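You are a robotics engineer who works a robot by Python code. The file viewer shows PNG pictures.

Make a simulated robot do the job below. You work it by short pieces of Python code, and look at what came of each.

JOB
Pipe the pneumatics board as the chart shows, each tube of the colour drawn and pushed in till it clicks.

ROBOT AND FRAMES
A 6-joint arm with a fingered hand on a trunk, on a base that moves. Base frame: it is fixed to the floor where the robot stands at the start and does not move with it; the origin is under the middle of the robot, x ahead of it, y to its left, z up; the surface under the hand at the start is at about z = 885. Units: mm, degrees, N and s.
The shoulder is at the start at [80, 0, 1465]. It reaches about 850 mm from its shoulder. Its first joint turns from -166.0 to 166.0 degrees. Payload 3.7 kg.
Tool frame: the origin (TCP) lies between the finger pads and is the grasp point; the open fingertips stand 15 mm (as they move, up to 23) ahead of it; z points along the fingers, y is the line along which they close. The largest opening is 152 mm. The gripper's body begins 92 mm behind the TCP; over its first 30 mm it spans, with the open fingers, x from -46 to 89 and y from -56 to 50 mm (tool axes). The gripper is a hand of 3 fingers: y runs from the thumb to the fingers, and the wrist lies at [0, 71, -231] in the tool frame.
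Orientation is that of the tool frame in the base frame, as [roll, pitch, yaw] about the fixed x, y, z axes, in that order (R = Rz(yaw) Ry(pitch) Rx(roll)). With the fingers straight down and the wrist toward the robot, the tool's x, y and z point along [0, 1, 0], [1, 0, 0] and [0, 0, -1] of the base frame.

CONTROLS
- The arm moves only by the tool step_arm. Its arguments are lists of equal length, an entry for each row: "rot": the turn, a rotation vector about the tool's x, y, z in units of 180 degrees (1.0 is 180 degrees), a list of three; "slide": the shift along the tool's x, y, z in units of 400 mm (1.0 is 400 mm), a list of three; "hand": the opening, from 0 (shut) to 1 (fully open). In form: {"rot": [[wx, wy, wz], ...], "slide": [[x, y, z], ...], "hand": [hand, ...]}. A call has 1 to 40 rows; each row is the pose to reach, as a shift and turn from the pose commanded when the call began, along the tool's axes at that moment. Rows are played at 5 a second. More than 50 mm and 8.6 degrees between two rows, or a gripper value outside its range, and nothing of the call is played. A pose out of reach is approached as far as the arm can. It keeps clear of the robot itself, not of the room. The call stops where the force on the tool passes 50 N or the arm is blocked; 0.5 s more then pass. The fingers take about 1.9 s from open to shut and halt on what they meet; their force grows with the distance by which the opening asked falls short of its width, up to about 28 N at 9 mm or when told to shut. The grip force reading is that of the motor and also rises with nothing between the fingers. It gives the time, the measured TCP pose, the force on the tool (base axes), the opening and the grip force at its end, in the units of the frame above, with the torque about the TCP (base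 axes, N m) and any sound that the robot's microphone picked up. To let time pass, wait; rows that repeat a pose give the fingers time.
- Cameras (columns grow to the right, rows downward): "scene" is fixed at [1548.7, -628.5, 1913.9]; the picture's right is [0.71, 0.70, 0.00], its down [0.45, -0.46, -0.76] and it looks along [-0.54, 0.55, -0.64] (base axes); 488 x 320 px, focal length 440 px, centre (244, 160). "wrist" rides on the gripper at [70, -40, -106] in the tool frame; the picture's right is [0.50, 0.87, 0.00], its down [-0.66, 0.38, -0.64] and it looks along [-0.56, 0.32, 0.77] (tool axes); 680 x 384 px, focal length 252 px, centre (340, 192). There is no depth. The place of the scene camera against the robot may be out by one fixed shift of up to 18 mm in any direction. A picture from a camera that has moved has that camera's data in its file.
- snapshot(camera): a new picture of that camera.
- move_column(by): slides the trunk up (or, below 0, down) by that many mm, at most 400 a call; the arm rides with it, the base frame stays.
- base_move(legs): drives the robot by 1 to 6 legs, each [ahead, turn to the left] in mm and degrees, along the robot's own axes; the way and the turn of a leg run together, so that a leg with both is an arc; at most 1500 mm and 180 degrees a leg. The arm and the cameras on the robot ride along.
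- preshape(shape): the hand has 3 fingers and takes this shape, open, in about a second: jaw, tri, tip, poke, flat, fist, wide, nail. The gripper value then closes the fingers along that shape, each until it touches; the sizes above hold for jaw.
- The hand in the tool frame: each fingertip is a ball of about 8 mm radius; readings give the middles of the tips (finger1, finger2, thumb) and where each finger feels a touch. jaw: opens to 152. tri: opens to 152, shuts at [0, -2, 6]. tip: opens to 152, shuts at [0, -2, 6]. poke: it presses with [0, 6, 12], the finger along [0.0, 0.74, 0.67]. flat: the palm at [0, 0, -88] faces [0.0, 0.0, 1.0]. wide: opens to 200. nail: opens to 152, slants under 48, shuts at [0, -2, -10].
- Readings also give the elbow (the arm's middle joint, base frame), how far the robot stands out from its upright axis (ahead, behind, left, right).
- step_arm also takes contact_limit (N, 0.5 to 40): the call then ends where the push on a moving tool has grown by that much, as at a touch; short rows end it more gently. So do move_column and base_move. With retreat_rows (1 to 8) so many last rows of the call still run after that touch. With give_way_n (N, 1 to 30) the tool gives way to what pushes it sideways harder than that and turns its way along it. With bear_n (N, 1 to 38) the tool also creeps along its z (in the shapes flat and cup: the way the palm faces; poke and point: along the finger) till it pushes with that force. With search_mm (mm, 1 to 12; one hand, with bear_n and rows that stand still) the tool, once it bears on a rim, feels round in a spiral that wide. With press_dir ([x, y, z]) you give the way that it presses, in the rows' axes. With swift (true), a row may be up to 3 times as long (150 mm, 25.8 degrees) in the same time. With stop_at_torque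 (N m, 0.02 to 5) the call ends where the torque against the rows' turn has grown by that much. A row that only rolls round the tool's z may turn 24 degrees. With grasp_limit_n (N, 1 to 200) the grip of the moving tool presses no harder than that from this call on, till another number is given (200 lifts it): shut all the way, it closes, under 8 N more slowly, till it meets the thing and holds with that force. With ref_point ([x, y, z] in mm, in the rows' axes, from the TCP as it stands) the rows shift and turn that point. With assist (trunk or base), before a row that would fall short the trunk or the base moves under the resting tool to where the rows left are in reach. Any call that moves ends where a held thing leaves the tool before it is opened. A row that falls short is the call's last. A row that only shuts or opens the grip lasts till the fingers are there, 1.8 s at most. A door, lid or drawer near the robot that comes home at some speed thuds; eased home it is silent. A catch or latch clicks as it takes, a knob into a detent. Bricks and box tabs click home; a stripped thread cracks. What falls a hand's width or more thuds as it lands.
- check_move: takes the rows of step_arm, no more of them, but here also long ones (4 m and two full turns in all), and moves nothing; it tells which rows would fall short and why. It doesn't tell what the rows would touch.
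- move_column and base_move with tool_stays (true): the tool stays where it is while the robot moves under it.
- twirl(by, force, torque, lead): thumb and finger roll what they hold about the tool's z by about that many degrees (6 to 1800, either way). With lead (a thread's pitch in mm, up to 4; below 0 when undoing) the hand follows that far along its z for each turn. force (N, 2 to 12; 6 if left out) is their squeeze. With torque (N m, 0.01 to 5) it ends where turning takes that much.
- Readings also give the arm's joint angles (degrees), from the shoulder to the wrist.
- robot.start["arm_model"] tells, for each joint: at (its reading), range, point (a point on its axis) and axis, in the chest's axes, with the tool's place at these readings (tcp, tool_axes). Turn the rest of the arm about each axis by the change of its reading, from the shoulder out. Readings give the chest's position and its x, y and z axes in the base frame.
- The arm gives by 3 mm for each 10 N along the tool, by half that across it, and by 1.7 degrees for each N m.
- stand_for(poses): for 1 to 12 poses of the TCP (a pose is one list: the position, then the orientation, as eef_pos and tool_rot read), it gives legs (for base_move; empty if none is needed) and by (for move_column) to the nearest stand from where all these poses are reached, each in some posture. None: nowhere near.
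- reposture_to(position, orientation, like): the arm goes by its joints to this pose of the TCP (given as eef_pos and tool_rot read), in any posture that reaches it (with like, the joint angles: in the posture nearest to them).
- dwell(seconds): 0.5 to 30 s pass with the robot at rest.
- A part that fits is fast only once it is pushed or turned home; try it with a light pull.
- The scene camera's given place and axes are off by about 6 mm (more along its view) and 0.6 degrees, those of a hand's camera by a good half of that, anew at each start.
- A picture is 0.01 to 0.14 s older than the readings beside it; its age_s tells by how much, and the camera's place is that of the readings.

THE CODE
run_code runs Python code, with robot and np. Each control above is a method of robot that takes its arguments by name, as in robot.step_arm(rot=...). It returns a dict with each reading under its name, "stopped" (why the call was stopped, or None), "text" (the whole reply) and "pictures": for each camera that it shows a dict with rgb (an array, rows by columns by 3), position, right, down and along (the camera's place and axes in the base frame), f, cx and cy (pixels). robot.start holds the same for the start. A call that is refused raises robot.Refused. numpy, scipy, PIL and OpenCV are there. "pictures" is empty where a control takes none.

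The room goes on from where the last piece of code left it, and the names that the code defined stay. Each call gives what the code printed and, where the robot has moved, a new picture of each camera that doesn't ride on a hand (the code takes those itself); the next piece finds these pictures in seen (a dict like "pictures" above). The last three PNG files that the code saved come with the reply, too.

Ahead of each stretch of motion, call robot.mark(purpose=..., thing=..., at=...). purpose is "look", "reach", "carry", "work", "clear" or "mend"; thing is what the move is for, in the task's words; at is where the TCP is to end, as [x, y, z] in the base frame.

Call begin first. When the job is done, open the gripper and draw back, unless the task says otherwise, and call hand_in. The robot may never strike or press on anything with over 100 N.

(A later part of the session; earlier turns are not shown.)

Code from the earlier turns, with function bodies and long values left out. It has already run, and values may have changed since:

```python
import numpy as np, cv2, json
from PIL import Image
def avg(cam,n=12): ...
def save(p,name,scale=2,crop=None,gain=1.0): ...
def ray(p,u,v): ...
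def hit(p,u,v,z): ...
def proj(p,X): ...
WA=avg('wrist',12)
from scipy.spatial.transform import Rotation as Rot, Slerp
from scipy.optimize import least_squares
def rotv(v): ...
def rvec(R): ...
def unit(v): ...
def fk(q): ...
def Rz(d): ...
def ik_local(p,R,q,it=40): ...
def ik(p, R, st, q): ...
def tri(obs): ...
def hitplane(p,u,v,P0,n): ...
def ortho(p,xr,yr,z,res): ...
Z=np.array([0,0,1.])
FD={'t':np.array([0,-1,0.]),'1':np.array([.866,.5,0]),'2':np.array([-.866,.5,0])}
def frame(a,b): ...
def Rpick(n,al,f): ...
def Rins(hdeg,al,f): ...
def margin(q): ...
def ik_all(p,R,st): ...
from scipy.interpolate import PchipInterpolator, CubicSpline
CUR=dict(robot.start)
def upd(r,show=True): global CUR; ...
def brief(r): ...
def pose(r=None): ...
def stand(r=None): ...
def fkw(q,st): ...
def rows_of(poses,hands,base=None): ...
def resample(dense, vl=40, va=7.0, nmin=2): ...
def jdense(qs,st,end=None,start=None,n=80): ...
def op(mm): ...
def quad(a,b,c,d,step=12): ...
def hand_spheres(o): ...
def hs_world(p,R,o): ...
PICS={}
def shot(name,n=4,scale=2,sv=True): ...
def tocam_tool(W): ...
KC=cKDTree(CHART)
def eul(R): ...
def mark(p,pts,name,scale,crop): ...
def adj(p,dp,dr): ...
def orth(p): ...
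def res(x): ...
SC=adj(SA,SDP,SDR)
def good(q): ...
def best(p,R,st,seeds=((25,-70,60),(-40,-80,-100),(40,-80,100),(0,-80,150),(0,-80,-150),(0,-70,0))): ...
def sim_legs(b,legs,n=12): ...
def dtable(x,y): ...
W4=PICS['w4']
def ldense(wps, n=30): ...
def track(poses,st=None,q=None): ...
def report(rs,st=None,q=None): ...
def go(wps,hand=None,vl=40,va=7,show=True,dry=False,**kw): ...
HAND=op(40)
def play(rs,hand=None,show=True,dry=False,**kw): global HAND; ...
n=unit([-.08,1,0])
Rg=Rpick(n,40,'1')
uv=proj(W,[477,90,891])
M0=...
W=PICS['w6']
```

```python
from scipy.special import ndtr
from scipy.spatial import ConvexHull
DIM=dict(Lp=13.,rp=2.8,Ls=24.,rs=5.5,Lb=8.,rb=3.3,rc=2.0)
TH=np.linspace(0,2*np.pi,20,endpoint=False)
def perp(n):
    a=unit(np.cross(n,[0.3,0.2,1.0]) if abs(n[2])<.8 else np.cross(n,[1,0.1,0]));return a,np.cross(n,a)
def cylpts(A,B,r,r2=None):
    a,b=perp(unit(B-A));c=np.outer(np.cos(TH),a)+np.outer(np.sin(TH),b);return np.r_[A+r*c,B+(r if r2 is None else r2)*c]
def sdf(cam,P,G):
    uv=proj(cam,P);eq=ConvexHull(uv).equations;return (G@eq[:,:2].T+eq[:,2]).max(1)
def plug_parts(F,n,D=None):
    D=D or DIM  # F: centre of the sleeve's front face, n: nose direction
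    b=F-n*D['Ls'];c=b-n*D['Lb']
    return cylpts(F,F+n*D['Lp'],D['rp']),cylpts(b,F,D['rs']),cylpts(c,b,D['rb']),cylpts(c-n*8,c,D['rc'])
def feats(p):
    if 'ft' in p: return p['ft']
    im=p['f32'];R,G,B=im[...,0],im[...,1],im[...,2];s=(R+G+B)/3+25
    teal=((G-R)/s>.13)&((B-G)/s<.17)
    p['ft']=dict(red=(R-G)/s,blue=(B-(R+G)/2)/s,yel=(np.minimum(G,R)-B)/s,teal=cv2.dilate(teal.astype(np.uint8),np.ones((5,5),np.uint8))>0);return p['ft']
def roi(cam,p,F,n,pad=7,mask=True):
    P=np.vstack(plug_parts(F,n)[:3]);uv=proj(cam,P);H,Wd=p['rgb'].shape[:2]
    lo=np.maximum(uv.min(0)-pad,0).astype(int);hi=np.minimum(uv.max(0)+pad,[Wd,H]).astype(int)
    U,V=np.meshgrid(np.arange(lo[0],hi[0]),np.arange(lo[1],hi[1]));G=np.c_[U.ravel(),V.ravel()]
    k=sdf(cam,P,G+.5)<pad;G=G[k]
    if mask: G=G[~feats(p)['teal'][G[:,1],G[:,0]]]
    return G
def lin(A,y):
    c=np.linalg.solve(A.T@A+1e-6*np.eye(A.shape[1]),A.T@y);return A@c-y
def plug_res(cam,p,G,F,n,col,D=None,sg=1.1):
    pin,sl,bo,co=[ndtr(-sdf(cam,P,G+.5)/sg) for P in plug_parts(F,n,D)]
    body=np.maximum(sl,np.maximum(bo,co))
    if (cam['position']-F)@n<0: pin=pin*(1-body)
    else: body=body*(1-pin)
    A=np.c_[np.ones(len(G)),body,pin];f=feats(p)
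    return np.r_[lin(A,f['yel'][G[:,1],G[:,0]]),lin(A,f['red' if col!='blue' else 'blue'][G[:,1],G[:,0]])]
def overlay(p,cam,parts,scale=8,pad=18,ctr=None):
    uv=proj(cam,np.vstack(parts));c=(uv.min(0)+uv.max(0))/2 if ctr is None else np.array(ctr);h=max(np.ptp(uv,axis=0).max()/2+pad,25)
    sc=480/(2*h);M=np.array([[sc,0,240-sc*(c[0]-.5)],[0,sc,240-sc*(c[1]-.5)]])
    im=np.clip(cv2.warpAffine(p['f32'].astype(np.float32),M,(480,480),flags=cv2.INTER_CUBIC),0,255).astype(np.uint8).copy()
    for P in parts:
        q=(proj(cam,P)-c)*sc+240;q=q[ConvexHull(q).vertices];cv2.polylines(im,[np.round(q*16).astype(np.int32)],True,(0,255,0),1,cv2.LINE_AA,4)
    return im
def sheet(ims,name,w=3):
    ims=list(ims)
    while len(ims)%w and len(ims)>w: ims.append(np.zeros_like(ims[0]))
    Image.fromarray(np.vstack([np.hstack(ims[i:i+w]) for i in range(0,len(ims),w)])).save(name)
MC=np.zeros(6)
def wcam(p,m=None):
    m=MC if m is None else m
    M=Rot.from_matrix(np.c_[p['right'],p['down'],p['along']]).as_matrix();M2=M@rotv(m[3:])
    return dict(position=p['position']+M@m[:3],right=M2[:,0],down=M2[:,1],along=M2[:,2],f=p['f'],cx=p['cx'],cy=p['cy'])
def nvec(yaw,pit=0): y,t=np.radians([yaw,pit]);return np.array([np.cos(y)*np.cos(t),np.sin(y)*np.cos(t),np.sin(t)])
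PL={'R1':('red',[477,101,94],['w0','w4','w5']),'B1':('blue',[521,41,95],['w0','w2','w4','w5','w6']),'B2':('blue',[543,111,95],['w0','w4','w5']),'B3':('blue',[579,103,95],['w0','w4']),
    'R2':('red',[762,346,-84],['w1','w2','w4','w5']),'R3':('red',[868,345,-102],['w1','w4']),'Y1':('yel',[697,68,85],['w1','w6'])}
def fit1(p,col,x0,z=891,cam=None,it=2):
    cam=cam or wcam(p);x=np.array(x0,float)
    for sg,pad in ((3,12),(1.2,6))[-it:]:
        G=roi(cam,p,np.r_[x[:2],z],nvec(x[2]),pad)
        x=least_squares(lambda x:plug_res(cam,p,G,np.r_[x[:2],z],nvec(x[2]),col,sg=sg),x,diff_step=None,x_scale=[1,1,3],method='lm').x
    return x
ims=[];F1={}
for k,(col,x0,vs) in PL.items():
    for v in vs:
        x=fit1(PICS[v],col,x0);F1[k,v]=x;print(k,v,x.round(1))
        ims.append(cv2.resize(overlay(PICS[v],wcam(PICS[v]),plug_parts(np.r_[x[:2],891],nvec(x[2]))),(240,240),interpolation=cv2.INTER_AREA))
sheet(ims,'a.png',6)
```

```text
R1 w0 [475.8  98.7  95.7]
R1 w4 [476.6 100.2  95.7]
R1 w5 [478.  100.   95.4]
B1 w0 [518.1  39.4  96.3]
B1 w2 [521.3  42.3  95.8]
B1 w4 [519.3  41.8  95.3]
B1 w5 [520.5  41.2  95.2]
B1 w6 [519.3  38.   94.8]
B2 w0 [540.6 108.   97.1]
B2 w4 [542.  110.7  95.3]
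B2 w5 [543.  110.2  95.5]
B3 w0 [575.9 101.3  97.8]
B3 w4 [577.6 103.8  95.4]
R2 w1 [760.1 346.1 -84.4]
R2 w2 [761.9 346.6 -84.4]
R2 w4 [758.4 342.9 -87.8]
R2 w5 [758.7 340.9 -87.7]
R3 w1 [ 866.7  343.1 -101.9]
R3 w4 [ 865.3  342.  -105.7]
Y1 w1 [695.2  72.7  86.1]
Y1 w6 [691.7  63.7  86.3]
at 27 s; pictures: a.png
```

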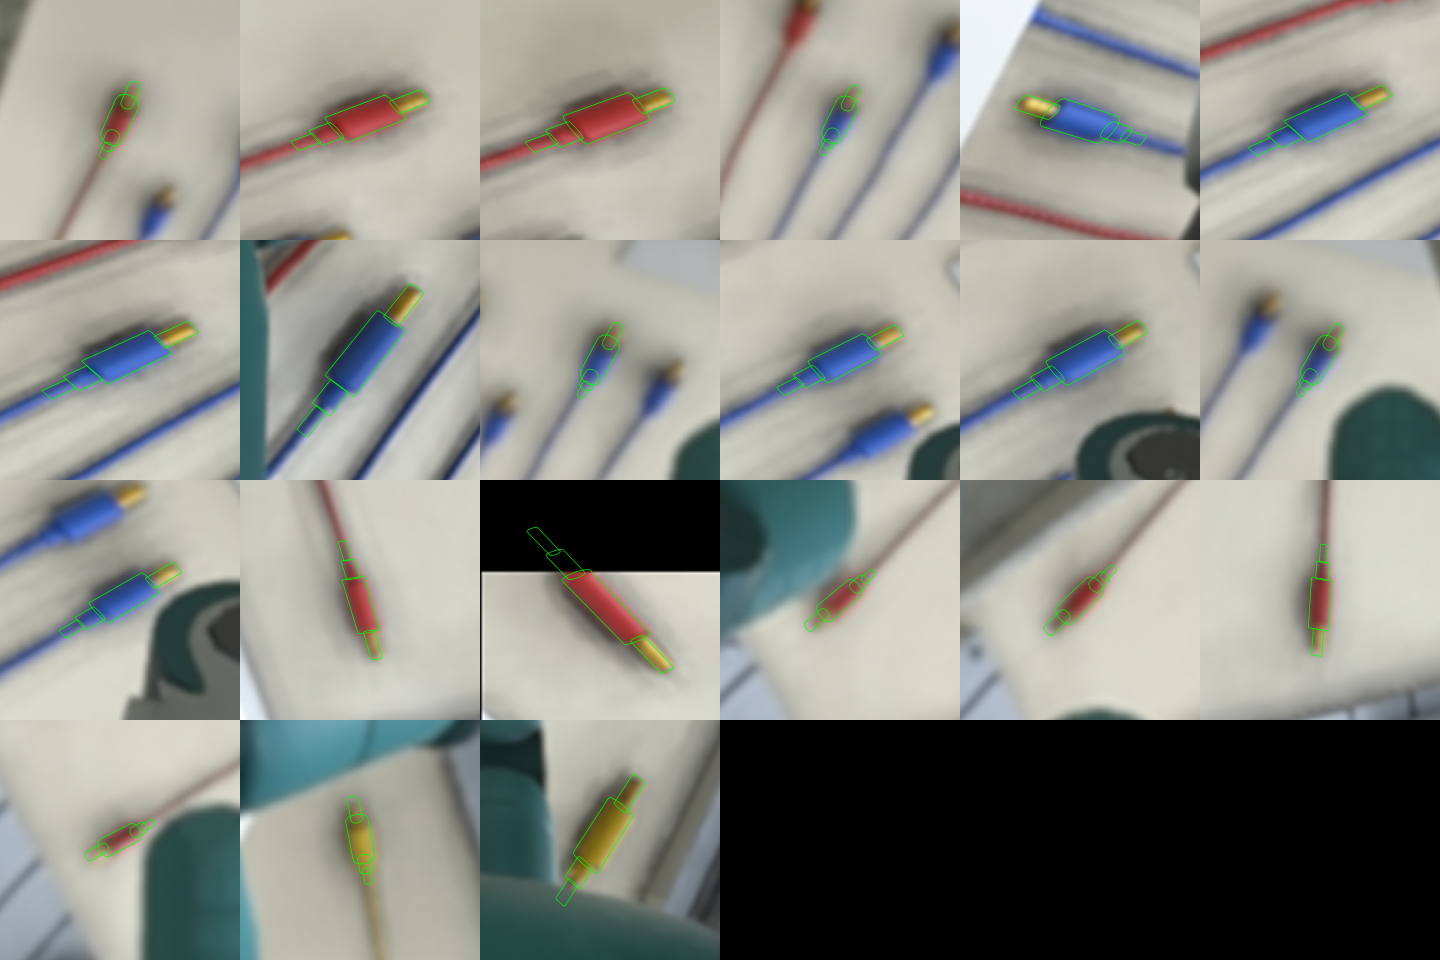

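```python
from scipy.ndimage import map_coordinates
MOUNT_P=np.mean([tocam_tool(PICS[k])['position'] for k in ['w0','w1','w2','w3','w4','w5','w6']],0)
MOUNT_R=Rot.from_matrix([np.c_[c['right'],c['down'],c['along']] for c in [tocam_tool(PICS[k]) for k in ['w0','w1','w2','w3','w4','w5','w6']]]).mean().as_matrix()
def toolpose(p):
    M=Rot.from_matrix(np.c_[p['right'],p['down'],p['along']]).as_matrix();R=M@MOUNT_R.T;return p['position']-R@MOUNT_P,R
def tcam(m=None): return wcam(dict(position=MOUNT_P,right=MOUNT_R[:,0],down=MOUNT_R[:,1],along=MOUNT_R[:,2],f=252.5,cx=340.,cy=192.),m)
# fingertip outlines
def tip_edges(p,i,a0,span=65):
    c=proj(tcam(),p['r']['fingertips'][i]);im=p['f32'];g=im[...,0]
    out=[]
    for a in np.radians(np.arange(a0-span,a0+span+1,10)):
        d=np.array([np.cos(a),np.sin(a)]);s=np.arange(10,27,.1);P=c+np.outer(s,d)-.5
        v=map_coordinates(g,[P[:,1],P[:,0]],order=3);dv=np.gradient(v);j=dv.argmax()
        if dv[j]>1.5 and 5<j<len(s)-5: out.append(P[j]+.5)
    return np.array(out)
TE=[];im=cv2.resize(PICS['w3']['rgb'],None,fx=4,fy=4,interpolation=cv2.INTER_CUBIC)
for v in ['w3','w6','w0']:
    for i,a0 in ([(0,170),(1,-90),(2,-15)] if v!='w0' else [(0,-100),(1,-90),(2,-80)]):
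        e=tip_edges(PICS[v],i,a0)
        if len(e)>4: TE.append((np.array(PICS[v]['r']['fingertips'][i]),e))
        if v=='w3':
            for q in e: cv2.circle(im,(int(q[0]*4),int(q[1]*4)),2,(255,0,0),-1)
Image.fromarray(im[440:1000,1000:1720]).save('a.png')
def tipdist(cam,T,e):
    return np.array([np.linalg.norm(np.cross(T-cam['position'],ray(cam,*q)[1])) for q in e])
for T,e in TE: print(T,tipdist(tcam(),T,e).round(1))
OB=[(k,v,proj(wcam(PICS[v]),np.r_[x[:2],891]-10*nvec(x[2]))) for (k,v),x in F1.items()]
ks=list(PL)
def res(x,usetips=1):
    m=x[:6];o=[m[:3]/3,m[3:]/.006]
    for k,v,uv in OB:
        i=ks.index(k);o.append((proj(wcam(PICS[v],m),np.r_[x[8+2*i:10+2*i],x[6]])-uv)/.35)
    for T,e in TE:o.append(usetips*(tipdist(tcam(m),T,e)-x[7])/1.5)
    return np.concatenate(o)
x0=np.r_[np.zeros(6),891,8.5,np.concatenate([PL[k][1][:2] for k in ks])]
for ut in (1e-3,1):
    so=least_squares(res,x0,x_scale='jac',args=(ut,));x=so.x;print(x[:3].round(2),np.degrees(x[3:6]).round(2),x[6:8].round(2),np.sqrt(np.mean(so.fun[6:6+2*len(OB)]**2)),np.sqrt(np.diag(np.linalg.inv(so.jac.T@so.jac)))[:7].round(3))
print(x[8:].reshape(-1,2).round(1))
```

```text
[24.  13.6  6.2] [ 8.2  8.5  9.1  9.8 11.5  7.7  7.8  7.7  7.7  7.8  8.1  8.5  8.8  9.2]
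[  0.  -29.1   5.5] [11.  10.9 10.5  8.6  8.4]
[18.8 11.2  5.8] [ 8.2  8.   8.   8.2  8.2  8.2  8.3  8.4  8.5  8.6  8.9  9.3  9.8 10.2]
[-18.6  10.7   5.6] [ 9.7  9.4  9.   8.7  8.4  8.2  8.2  8.1  8.   8.2 12.7  8.8  8.9  9.2]
[ -0.4 -22.9   6.4] [10.9 10.9 11.5  9.7  9.5  9.2  9.   8.9  8.7  8.8  8.7  8.6  8.6  8.5]
[73.  41.8  6.9] [8.3 8.3 8.4 8.3 8.5 8.8 8.9 9.2 9.5]
[-72.6  41.8   5.3] [10.2  9.7  9.4  9.1  9.1  9.2  9.   8.9  8.7  8.4  8.4  8.6  8.8  8.9]
[-1.17 -2.17 -2.75] [ 0.16  0.2  -0.76] [887.88  10.23] 1.0037138382296538 [1.217e+00 6.980e-01 4.960e-01 2.000e-03 1.000e-03 2.000e-03 1.124e+00]
[-0.56  1.21 -1.64] [ 0.45  0.16 -0.64] [888.38   9.03] 1.323977647292959 [0.296 0.348 0.427 0.001 0.001 0.001 0.443]
[[478.6  87.9]
 [522.3  28.7]
 [544.   99.2]
 [579.4  92.9]
 [757.5 357.1]
 [867.7 356.3]
 [697.2  57.5]]
at 27 s; pictures: a.png
```

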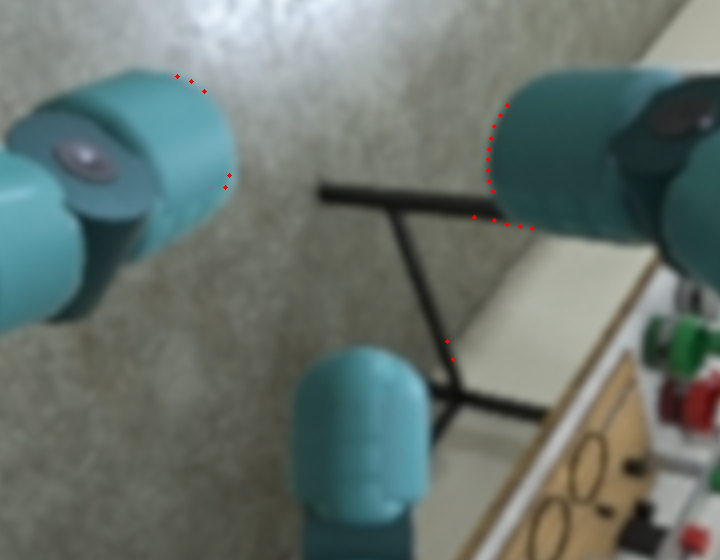

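```python
MC=np.r_[-.8,-.3,-2.2,np.radians([.3,.18,-.7])]
rpose=pose
def pose(r=None):
    if r is not None: return rpose(r)
    return toolpose(robot.snapshot(camera='wrist')['pictures']['wrist'])
MSAMP=[]
def shot(name,n=4,scale=2,sv=True):
    p=avg('wrist',n);p['tp'],p['tR']=toolpose(p);p['r']={k:v for k,v in CUR.items() if k!='pictures'};PICS[name]=p
    a,b=rpose(CUR);MSAMP.append(np.r_[p['tR'].T@(a-p['tp']),np.degrees(rvec(p['tR'].T@b))])
    if sv: save(p,name+'.png',scale)
    return p
ZT=882.7
def mid(f,r=15.8): return -FD[f]*r/2+6*Z
def pick_pose(F,n,al,f='1',back=18,zt=None,up=0):
    R=Rpick(n,al,f);P=np.array(F,float)-n*back;P[2]=(ZT if zt is None else zt)+8+up
    return P-R@mid(f),R
F=np.array([477.7,97.9,888.2]);n=nvec(95.5)
pg,Rg=pick_pose(F,n,40);print(pg)
r=go([(pg+[0,0,16],Rg)],op(24),vl=25)
W=shot('w7',8);print(W['tp'],MSAMP[-1])
x=fit1(W,'red',[F[0],F[1],95.5],888.2);print(x)
sheet([overlay(W,wcam(W),plug_parts(np.r_[x[:2],888.2],nvec(x[2])))],'a.png')
```

```text
[479.37906004  80.46229478 900.60834362]
rows 4 err 0.0 margin 42.0 J4min 51.0 |J6|min 66.0 dq 4 elbow z 1068 chart 168 qend [-24.  51.   0.  51.  23. -66.  65.]
t 28.3 p [478.6, 83.0, 916.6] rot [149.2, -41.8, 137.2] F [0.1, -0.1, 0.3] op 23.9 gf 0.1 stop None
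   q [-23.7, 51.3, 0.0, 50.6, 23.4, -65.8, 65.2] base [828.2, -629.4, 95.1] zc 1257.1 tips [[17.1, 10.2, 6.4], [-18.4, 9.8, 5.6], [-1.1, -19.8, 5.9]] {"joints allow a turn about the tool's z of": [70.0, -50.0], 'stops so far': 1}
[477.44151715  81.61612084 916.44373441] [ 0.17446276  1.57892844  0.87072999 -0.14398335 -0.04040713 -0.13223491]
[475.51975778  98.34021878  96.10312074]
at 28 s; pictures: scene, w7.png, a.png
```

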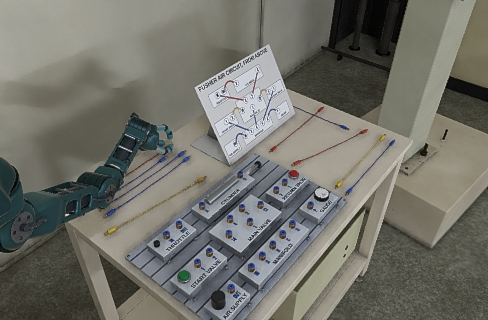

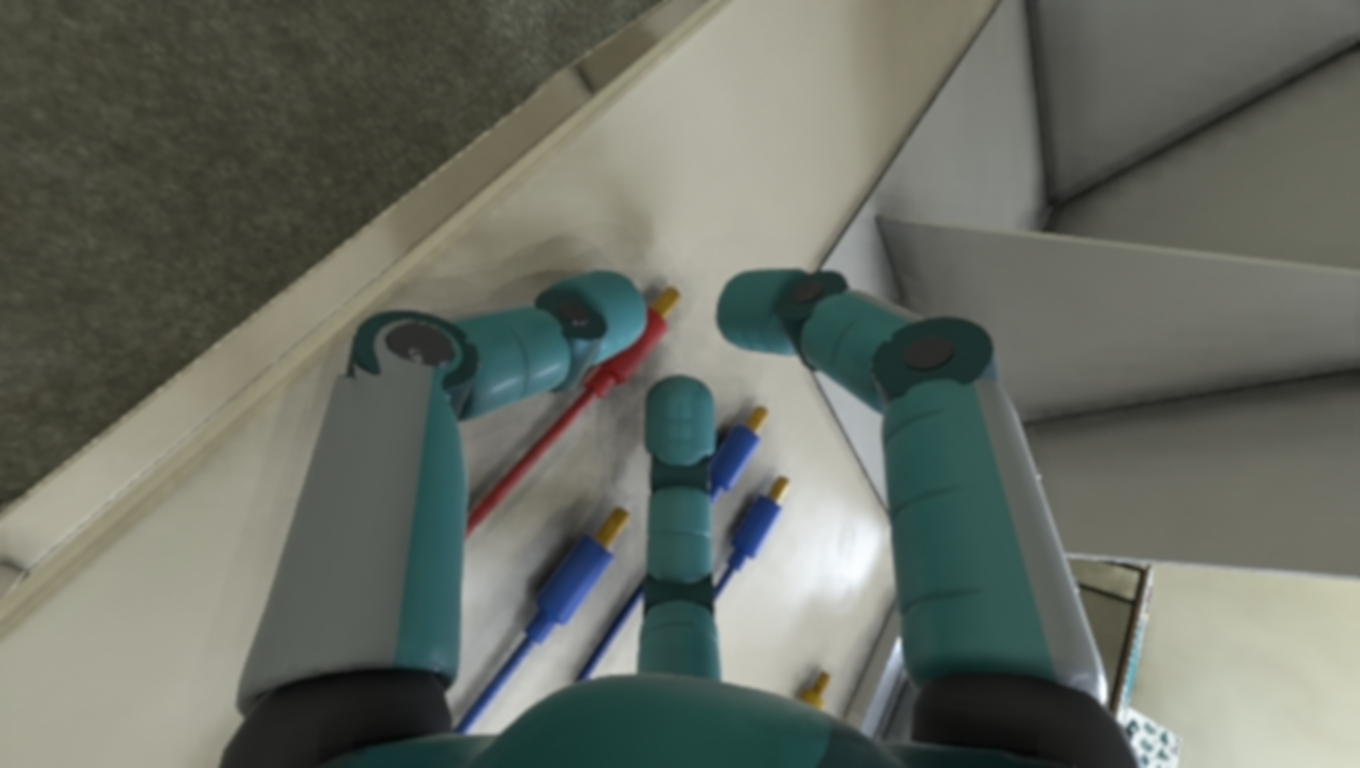

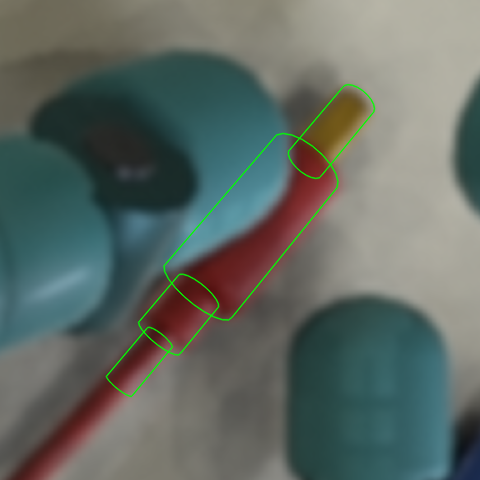

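```python
W=PICS['w7']
for k in ('R1','B1','B2','B3'):
    x=fit1(W,PL[k][0],PL[k][1],888.2);print(k,x.round(1));OB.append((k,'w7',proj(wcam(W),np.r_[x[:2],888.2]-10*nvec(x[2]))))
TE=[t for t in TE if len(t[1])>5 and t[0][0]!=24.]
views=sorted({v for k,v,uv in OB})
def res(x,usetips=1,sp=.5):
    m=x[:6];o=[m[:3]/3,m[3:]/.006];dv=x[22:].reshape(-1,3);o.append(dv.ravel()/sp)
    for k,v,uv in OB:
        i=ks.index(k);o.append((proj(wcam(PICS[v],m),np.r_[x[8+2*i:10+2*i],x[6]]-dv[views.index(v)])-uv)/.3)
    for T,e in TE:o.append(usetips*(tipdist(tcam(m),T,e)-x[7])/1.5)
    return np.concatenate(o)
x0=np.r_[np.zeros(6),891,8.5,np.concatenate([PL[k][1][:2] for k in ks]),np.zeros(3*len(views))]
for ut,sp in ((1e-3,.05),(1e-3,.7),(1,.7)):
    so=least_squares(res,x0,x_scale='jac',args=(ut,sp));x=so.x;print(x[:3].round(2),np.degrees(x[3:6]).round(2),x[6:8].round(2),so.cost,np.sqrt(np.diag(np.linalg.inv(so.jac.T@so.jac)))[:7].round(3))
    print(x[8:16].round(1),x[22:].round(1))
for i in range(3): print(robot.snapshot(camera='wrist')['pictures']['wrist']['position'])
```

```text
R1 [475.5  98.3  96.1]
B1 [519.3  39.3  96. ]
B2 [540.9 109.3  96.1]
B3 [576.8 102.7  95.8]
[-0.86 -0.14 -2.92] [ 0.37  0.21 -0.61] [887.65   9.6 ] 49.46282060756353 [0.867 0.494 0.383 0.002 0.001 0.001 0.736]
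[477.   88.5 521.2  29.  542.8  99.6 578.7  93.1] [-0.  0. -0.  0. -0.  0. -0.  0. -0.  0. -0.  0. -0. -0.  0. -0.  0. -0.
  0. -0.  0.]
[ 0.27 -0.56 -2.49] [ 0.12  0.19 -0.47] [889.35   9.41] 17.544856183197403 [1.423 1.128 0.84  0.003 0.002 0.002 1.381]
[478.   88.9 521.4  29.7 543.6  99.7 579.4  93. ] [-0.5  0.2 -0.3  0.2 -0.4  0.9 -0.   0.2 -1.1  0.2 -0.6 -0.1 -0.4 -0.5
  0.4 -0.2  1.1 -0.2  0.8  0.   0.3]
[-0.63  1.4  -1.1 ] [ 0.32  0.21 -0.48] [888.52   8.8 ] 28.895001682916078 [0.347 0.477 0.68  0.002 0.001 0.002 0.72 ]
[478.9  88.  522.3  29.  544.3  98.9 580.   92.3] [ 0.3  0.4 -0.2  0.1 -0.4  0.9  0.3  0.5 -1.2 -0.  -1.  -0.3 -0.8 -0.7
  0.3 -0.3  1.2 -0.1  0.5  0.2  0.7]
[ 413.5   20.3 1015. ]
[ 413.5   20.3 1015. ]
[ 413.5   20.3 1015. ]
at 28 s; pictures: none, as the robot has not moved
```

```python
MC=np.r_[-.5,.6,-1.7,np.radians([.28,.2,-.5])];ZT=883.2
x=fit1(W,'red',PL['R1'][1],ZT+5.5);print(x)
F=np.r_[x[:2],ZT+5.5];n=nvec(x[2]);pg,Rg=pick_pose(F,n,40);print(pg)
rs=[(pg+[0,0,z],Rg) for z in (11,7,4.5,2.5,1,-.5,-2)]
r=play(rs,contact_limit=3)
W=shot('w8',8);print(W['tp'],MSAMP[-1]);print([(W['tp']+W['tR']@t).round(1) for t in np.array(CUR['fingertips'])])
print(r['text'])
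```

```text
[476.40085071  97.93522386  95.84393096]
[478.18455367  80.50791168 901.10834362]
rows 7 err 0.0 margin 45.0 J4min 47.0 |J6|min 63.0 dq 1 elbow z 1071 chart 178 qend [-24.  51.   0.  47.  24. -63.  63.]
t 30.0 p [480.6, 81.5, 906.7] rot [149.3, -41.4, 138.1] F [-0.2, -0.7, 0.7] op 23.2 gf 0.0 stop stopped in row 6: the force on the tool changed by as much as was asked; the commanded pose now lies on the row's line, as far along as the tool got
   q [-23.5, 51.0, 0.0, 49.0, 24.2, -65.0, 63.5] base [828.2, -629.4, 95.1] zc 1257.1 tips [[18.1, 10.7, 6.1], [-18.4, 9.8, 5.6], [-1.1, -19.8, 5.9]] {'touch': [None, None, [-4.9, -21.2, 15.3]], "joints allow a turn about the tool's z of": [70.0, -40.0], 'stops so far': 1, 'stopped in row 6': "the force on the tool changed by as much as was asked; the commanded pose now lies on the row's line, as far along as the tool got"}
[480.67064687  81.51202591 905.81550191] [ 0.618518    0.27416697 -0.5742303   0.01330215  0.0447052  -0.12882568]
[array([478.9,  99.7, 917.9]), array([498.6,  80.6, 893.8]), array([464.4,  77.3, 893.7])]
clock: 30.0
eef_pos: [480.6, 81.5, 906.7]
tool_rot: [149.3, -41.4, 138.1]
ft_force: [-0.2, -0.7, 0.7]
moment: [0.03, 0.02, 0.0]
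opening: 23.2
gripper_force: 0.0
shape: jaw
fingertips: [[18.1, 10.7, 6.1], [-18.4, 9.8, 5.6], [-1.1, -19.8, 5.9]]
touch: [-, -, [-4.9, -21.2, 15.3]]
joint angles: [-23.5, 51.0, 0.0, 49.0, 24.2, -65.0, 63.5]
elbow: [684.1, -296.7, 1070.1]
joints allow a turn about the tool's z of: [70.0, -40.0]
trunk travel left (down, up): [-619.0, 221.0]
robot x, y, heading: [828.2, -629.4, 95.1]
stands out: [768.0, 268.0, 380.0, 304.0]
chest position: [827.6, -628.6, 1257.1]
chest axes: [[-0.0869, 0.9962, 0.0003], [-0.9962, -0.0869, 0.0], [0.0001, -0.0003, 1.0]]
stops so far: 1
stopped in row 6: the force on the tool changed by as much as was asked; the commanded pose now lies on the row's line, as far along as the tool got
at 30 s; pictures: scene, w8.png
```

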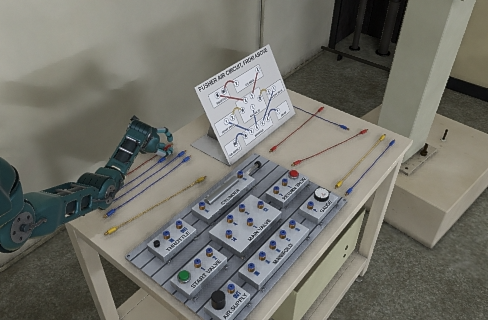

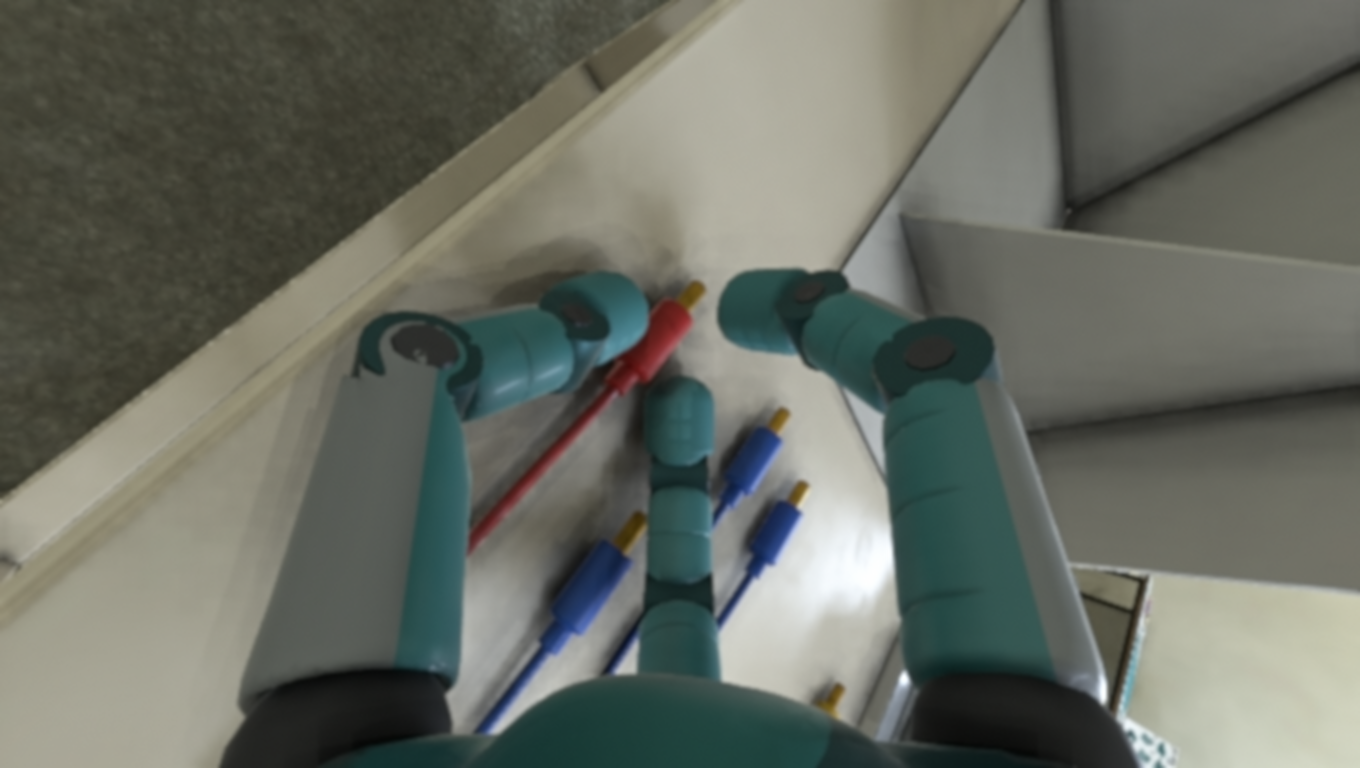

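```python
ZT=883.5
x=fit1(W,'red',PL['R1'][1],ZT+5.5);print(x)
F=np.r_[x[:2],ZT+5.5];n=nvec(x[2]);pg,Rg=pick_pose(F,n,40);print(pg,W['tp'])
T=np.array([(W['tp']+W['tR']@t) for t in np.array(CUR['fingertips'])])
print([( ((t-F)@n).round(1),((t-F)@np.cross(Z,n)).round(1),(t-F)[2].round(1)) for t in T])
sheet([overlay(W,wcam(W),list(plug_parts(F,n))+[t+8*Rot.random(300).apply([1,0,0]) for t in T])],'a.png')
S=avg('scene',8);save(S,'b.png',12,(135,115,195,170))
```

```text
[478.41983167  99.4413082   95.71412708]
[480.16404842  82.00999975 901.40834362] [480.67064687  81.51202591 905.81550191]
[(np.float64(0.2), np.float64(-0.5), np.float64(28.9)), (np.float64(-20.8), np.float64(-18.2), np.float64(4.8)), (np.float64(-20.7), np.float64(16.1), np.float64(4.7))]
at 30 s; pictures: a.png, b.png
```

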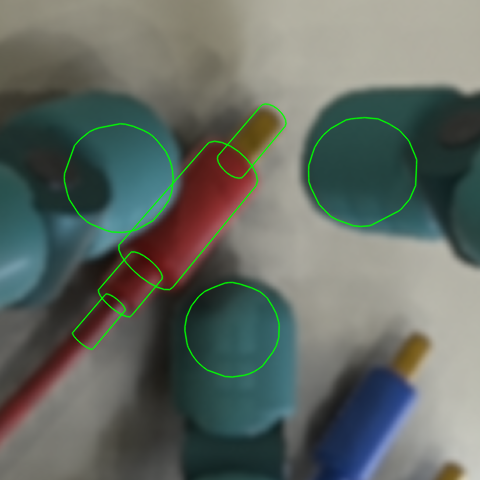

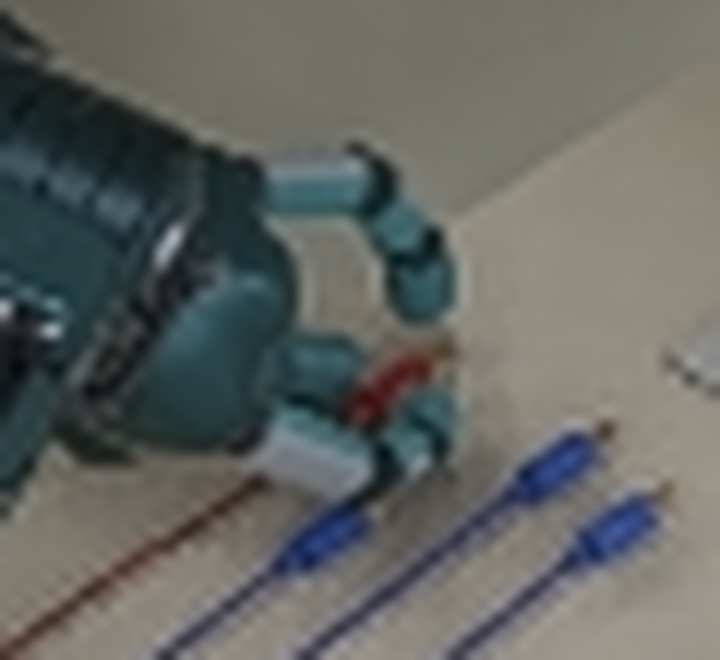

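```python
def rel(ds,hands,**kw):
    # world-axis shifts from the commanded pose, no turn
    global HAND
    p,R=pose();HAND=hands[-1]
    return upd(robot.step_arm(rot=[[0,0,0]]*len(ds),slide=[(R.T@np.array(d,float)/400).tolist() for d in ds],hand=list(hands),**kw))
r=rel([[0,0,-1.5]]*3,[op(16),0,0],grasp_limit_n=18)
W=shot('w9',8,sv=False);save(W,'a.png',6,(250,110,410,250))
T=np.array([(W['tp']+W['tR']@t) for t in np.array(CUR['fingertips'])]);print(T.round(1))
x=fit1(W,'red',PL['R1'][1],ZT+5.5);print(x)
```

```text
t 31.3 p [480.3, 80.1, 905.9] rot [149.3, -41.4, 138.1] F [-0.6, -1.2, 2.2] op 15.8 gf 9.0 stop None
   q [-23.5, 51.0, 0.0, 49.0, 24.2, -64.9, 63.5] base [828.2, -629.4, 95.1] zc 1257.2 tips [[4.2, 3.4, 0.4], [-9.2, 5.2, 3.5], [0.3, -11.3, 3.7]] {'mean force': [-0.14, -0.05, 1.28], 'touch': [None, [-8.5, 0.6, 8.0], [-3.1, -7.9, 6.2]], "joints allow a turn about the tool's z of": [70.0, -40.0], 'stops so far': 1}
[[479.7  84.1 909.2]
 [488.4  80.5 899. ]
 [469.5  78.6 898.9]]
[474.8224013   98.5671989  104.43880499]
at 31 s; pictures: scene, a.png
```

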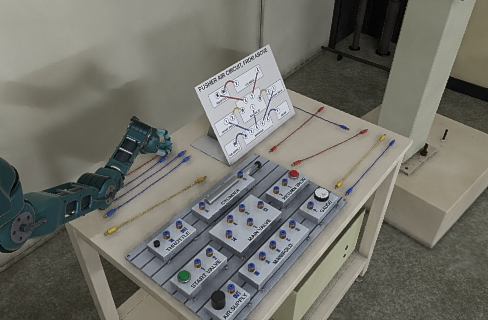

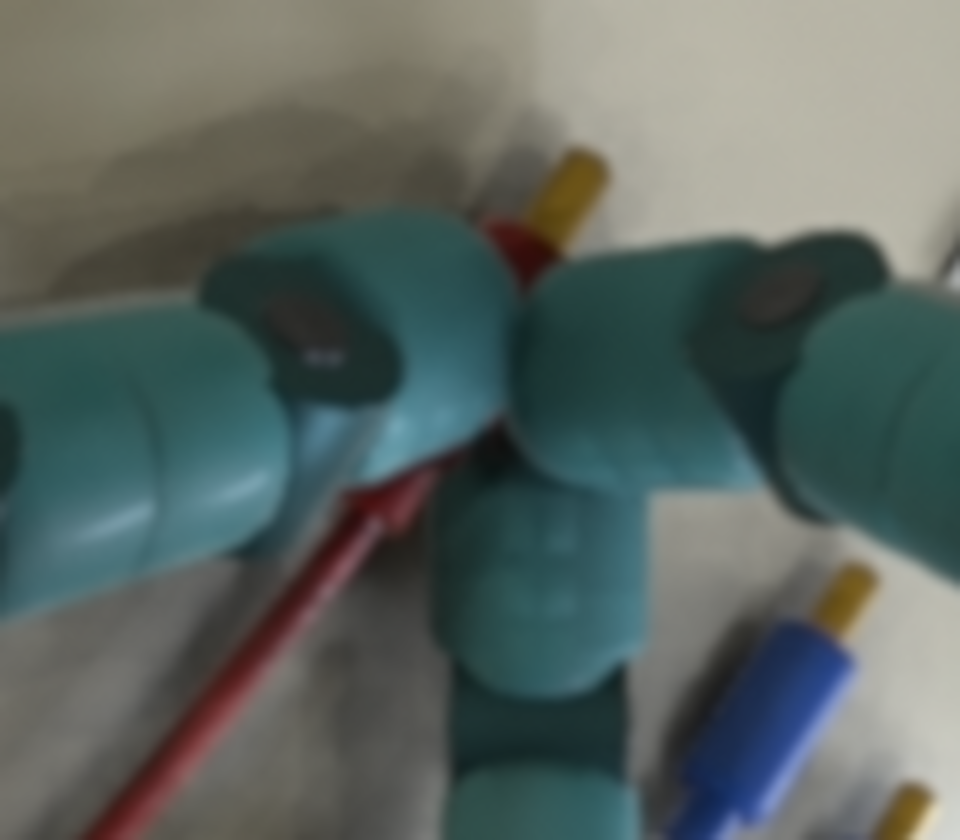

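```python
robot.mark(purpose='carry',thing='red tube',at=[830,-139,960])
r=rel([[0,0,6],[0,0,18],[0,0,34],[0,0,45]],[0]*4)
W=shot('w10',8,sv=False);save(W,'a.png',6,(250,110,410,250))
S=avg('scene',8);save(S,'b.png',10,(110,105,195,180))
```

```text
t 32.8 p [481.1, 80.3, 940.0] rot [149.3, -41.4, 138.1] F [-0.4, -0.5, 1.3] op 4.2 gf 0.0 stop stopped in row 4: the held thing left the tool; the commanded pose is now the measured one
   q [-23.5, 51.8, 0.0, 54.8, 23.1, -71.0, 66.4] base [828.2, -629.4, 95.1] zc 1257.1 tips [[9.7, 5.0, 5.2], [-8.5, 4.9, 5.9], [-0.3, -9.9, 5.7]] {"joints allow a turn about the tool's z of": [80.0, -60.0], 'stops so far': 1, 'stopped in row 4': 'the held thing left the tool; the commanded pose is now the measured one'}
at 33 s; pictures: scene, a.png, b.png
```

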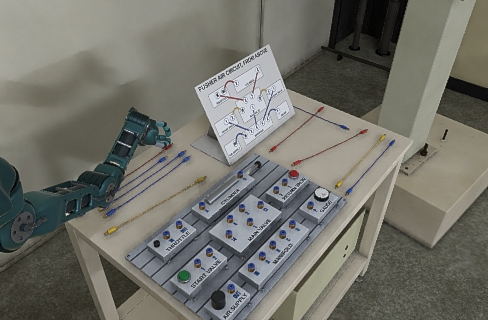

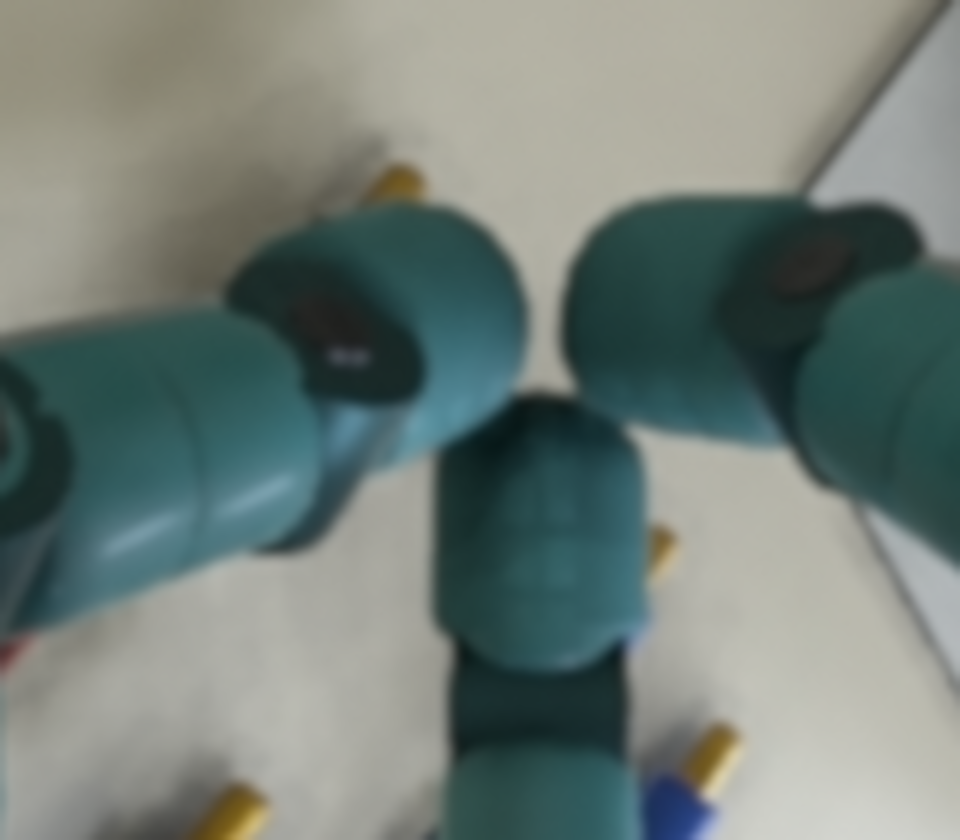

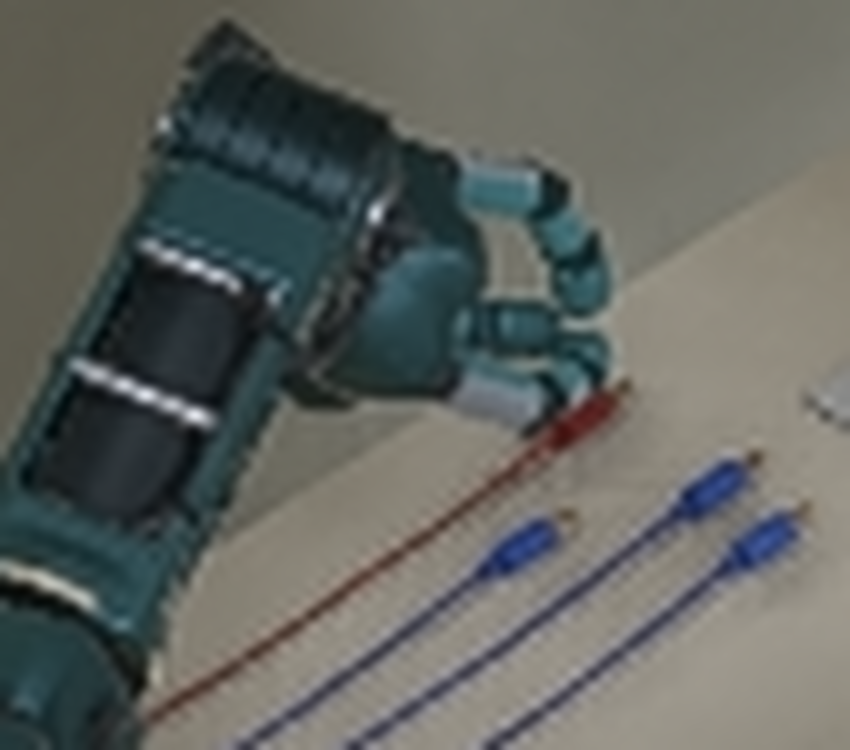

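```python
robot.mark(purpose='mend',thing='red tube',at=pg.tolist())
F=np.array([476.5,99.,889]);n=nvec(98)
pg,Rg=pick_pose(F,n,40,back=16)
r=go([(pg+[0,0,15],Rg)],op(21),vl=15)
W=shot('w11',8,sv=False)
x=fit1(W,'red',[F[0],F[1],98],ZT+5.5);print(x,W['tp'],pg)
sheet([overlay(W,wcam(W),plug_parts(np.r_[x[:2],ZT+5.5],nvec(x[2])))],'a.png')
```

```text
rows 4 err 0.0 margin 45.0 J4min 49.0 |J6|min 67.0 dq 2 elbow z 1075 chart 166 qend [-23.  52.   0.  49.  25. -67.  62.]
t 33.9 p [478.8, 83.3, 916.3] rot [149.4, -41.4, 139.6] F [0.0, 0.1, 0.4] op 20.4 gf 0.1 stop None
   q [-23.0, 52.1, 0.0, 49.0, 25.2, -66.9, 62.0] base [828.2, -629.4, 95.1] zc 1257.1 tips [[15.9, 9.0, 6.5], [-16.4, 10.0, 6.0], [0.7, -19.0, 6.0]] {"joints allow a turn about the tool's z of": [70.0, -40.0], 'stops so far': 1}
[476.73381372 101.88628776  98.42362143] [479.28463809  84.29031614 914.6333428 ] [478.65973776  83.63266732 901.40834362]
at 34 s; pictures: scene, a.png
```

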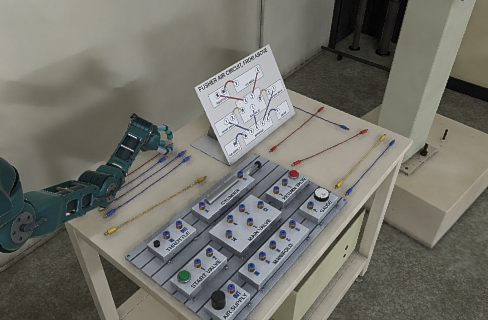

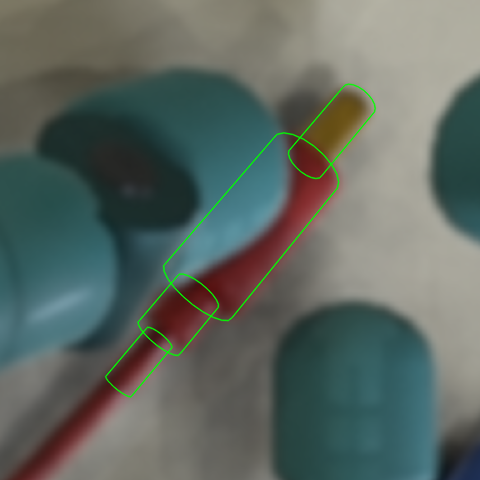

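```python
F=np.r_[x[:2],ZT+5.5];n=nvec(x[2]);pg,Rg=pick_pose(F,n,40,back=17)
rs=[(pg+[0,0,z],Rg) for z in (9,6,4,2.5,1,-.5,-2,-3.5,-5)]
r=play(rs,contact_limit=7)
W=shot('w12',8,sv=False)
def relto(F,n,W):
    T=np.array([(W['tp']+W['tR']@t) for t in np.array(CUR['fingertips'])]);E=np.c_[n,np.cross(Z,n),Z]
    print('tips (along,left,up)',((T-F)@E).round(1).tolist())
    if CUR.get('touch'): print('touch',[None if t is None else ((W['tp']+W['tR']@t-F)@E).round(1).tolist() for t in CUR['touch']])
x=fit1(W,'red',[F[0],F[1],98],ZT+5.5);print(x,W['tp'],pg);F=np.r_[x[:2],ZT+5.5];n=nvec(x[2]);relto(F,n,W)
sheet([overlay(W,wcam(W),plug_parts(F,n))],'a.png')
```

```text
rows 9 err 0.0 margin 42.0 J4min 44.0 |J6|min 63.0 dq 1 elbow z 1077 chart 175 qend [-23.  52.   0.  44.  27. -63.  59.]
t 36.4 p [477.5, 85.6, 906.3] rot [148.9, -42.2, 140.8] F [0.6, 0.2, 3.2] op 19.4 gf 0.0 stop stopped in row 9: the force on the tool changed by as much as was asked; the commanded pose now lies on the row's line, as far along as the tool got
   q [-22.7, 51.8, 0.0, 46.8, 26.5, -64.2, 59.2] base [828.2, -629.4, 95.1] zc 1257.1 tips [[15.9, 9.0, 6.5], [-15.5, 8.7, 6.0], [0.6, -17.7, 5.8]] {'touch': [None, None, [-5.2, -20.4, 16.4]], "joints allow a turn about the tool's z of": [70.0, -40.0], 'stops so far': 1, 'stopped in row 9': "the force on the tool changed by as much as was asked; the commanded pose now lies on the row's line, as far along as the tool got"}
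[476.31718244 101.37139318  98.25794651] [478.52773855  85.79547614 904.01759345] [479.15360202  85.54613115 901.40834362]
tips (along,left,up) [[0.9, 0.3, 25.0], [-16.7, -15.2, 4.2], [-16.6, 15.7, 4.9]]
touch [None, None, [-12.5, 15.2, -6.7]]
at 36 s; pictures: scene, a.png
```

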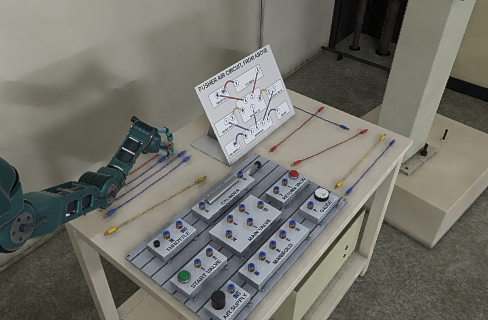

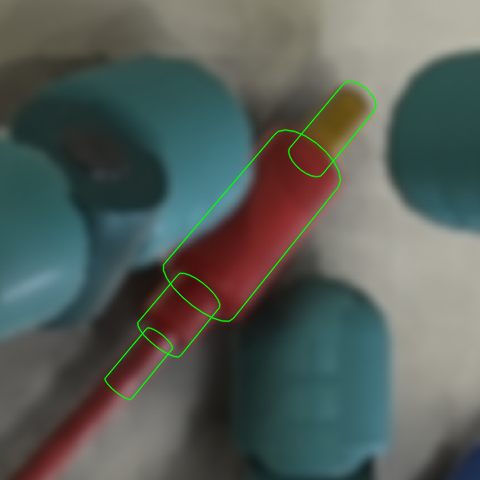

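```python
r=rel([[0,0,-2],[0,0,-3.5],[0,0,-3.5],[0,0,-3.5]],[op(14),0,0,0],grasp_limit_n=12)
W=shot('w13',8,sv=False);save(W,'a.png',6,(250,110,410,250));relto(F,n,W);print(W['tp'])
```

```text
t 37.7 p [477.1, 84.5, 902.8] rot [148.8, -42.1, 140.8] F [1.6, -1.2, 3.2] op 14.8 gf 12.3 stop None
   q [-22.8, 51.8, 0.0, 46.1, 26.6, -63.8, 59.0] base [828.2, -629.4, 95.1] zc 1258.8 tips [[2.9, 2.2, -0.6], [-11.4, 5.7, 3.6], [0.9, -12.4, 4.7]] {'mean force': [0.02, -0.48, 3.39], 'touch': [[-0.3, 0.8, 6.7], [-9.2, 0.8, 5.2], [-3.9, -9.2, 5.8]], "joints allow a turn about the tool's z of": [70.0, -40.0], 'stops so far': 1}
tips (along,left,up) [[-15.2, 0.2, 17.8], [-18.7, -10.0, 6.9], [-17.0, 11.8, 7.5]]
touch [[-11.8, -0.2, 10.5], [-17.8, -4.6, 5.5], [-17.7, 6.7, 4.8]]
[478.15152849  84.38761253 903.6598548 ]
at 38 s; pictures: scene, a.png
```

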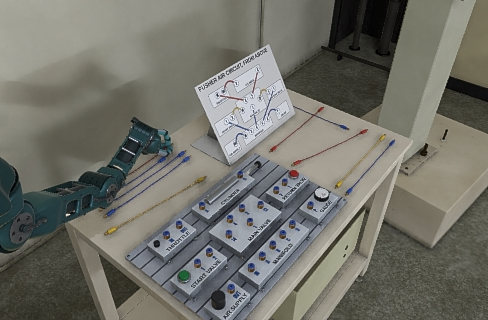

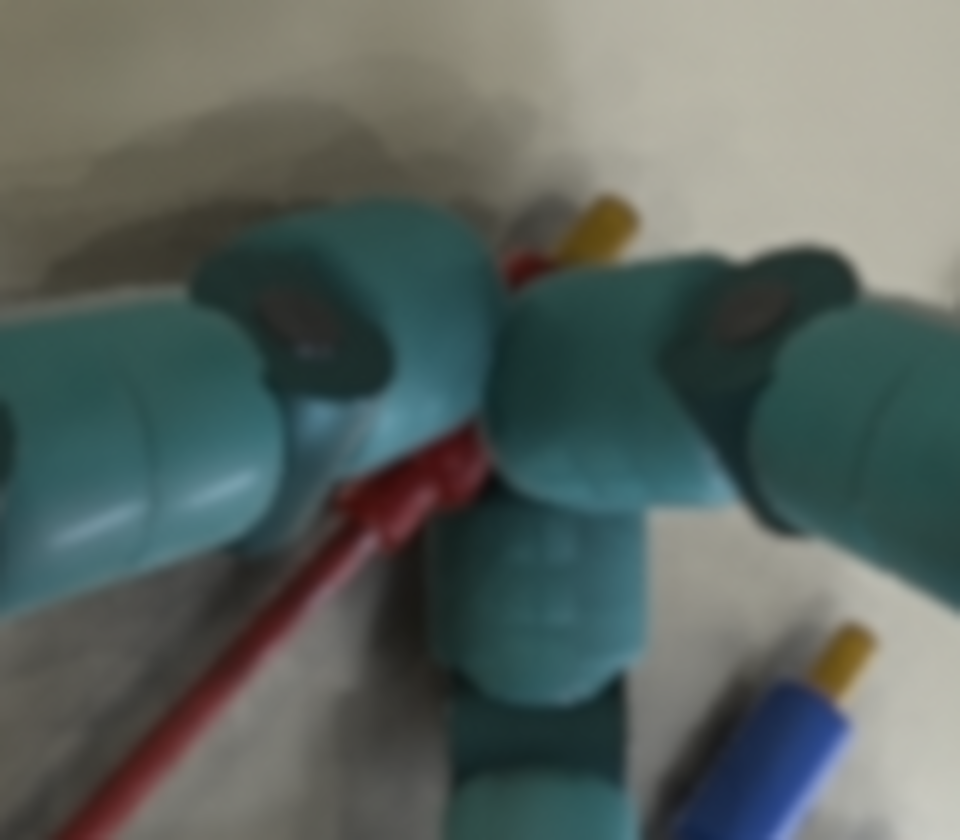

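```python
robot.mark(purpose='carry',thing='red tube',at=[830,-139,960])
r=rel([[0,0,6],[0,0,14],[0,0,26],[0,0,42],[0,0,55]],[0]*5)
W=shot('w14',8,sv=False);save(W,'a.png',6,(250,110,410,250))
S=avg('scene',8);save(S,'b.png',10,(100,105,195,190))
```

```text
t 39.2 p [479.2, 83.9, 955.0] rot [148.9, -42.0, 140.8] F [0.5, -0.2, -0.1] op 12.5 gf 5.4 stop None
   q [-22.7, 53.2, 0.0, 54.9, 24.8, -73.1, 63.8] base [828.2, -629.4, 95.1] zc 1257.7 tips [[4.8, 2.9, 2.0], [-11.0, 5.9, 5.1], [0.3, -13.0, 4.3]] {'touch': [None, [-9.4, -0.3, 6.7], [-4.9, -9.0, 7.0]], "joints allow a turn about the tool's z of": [80.0, -60.0], 'stops so far': 1}
at 39 s; pictures: scene, a.png, b.png
```

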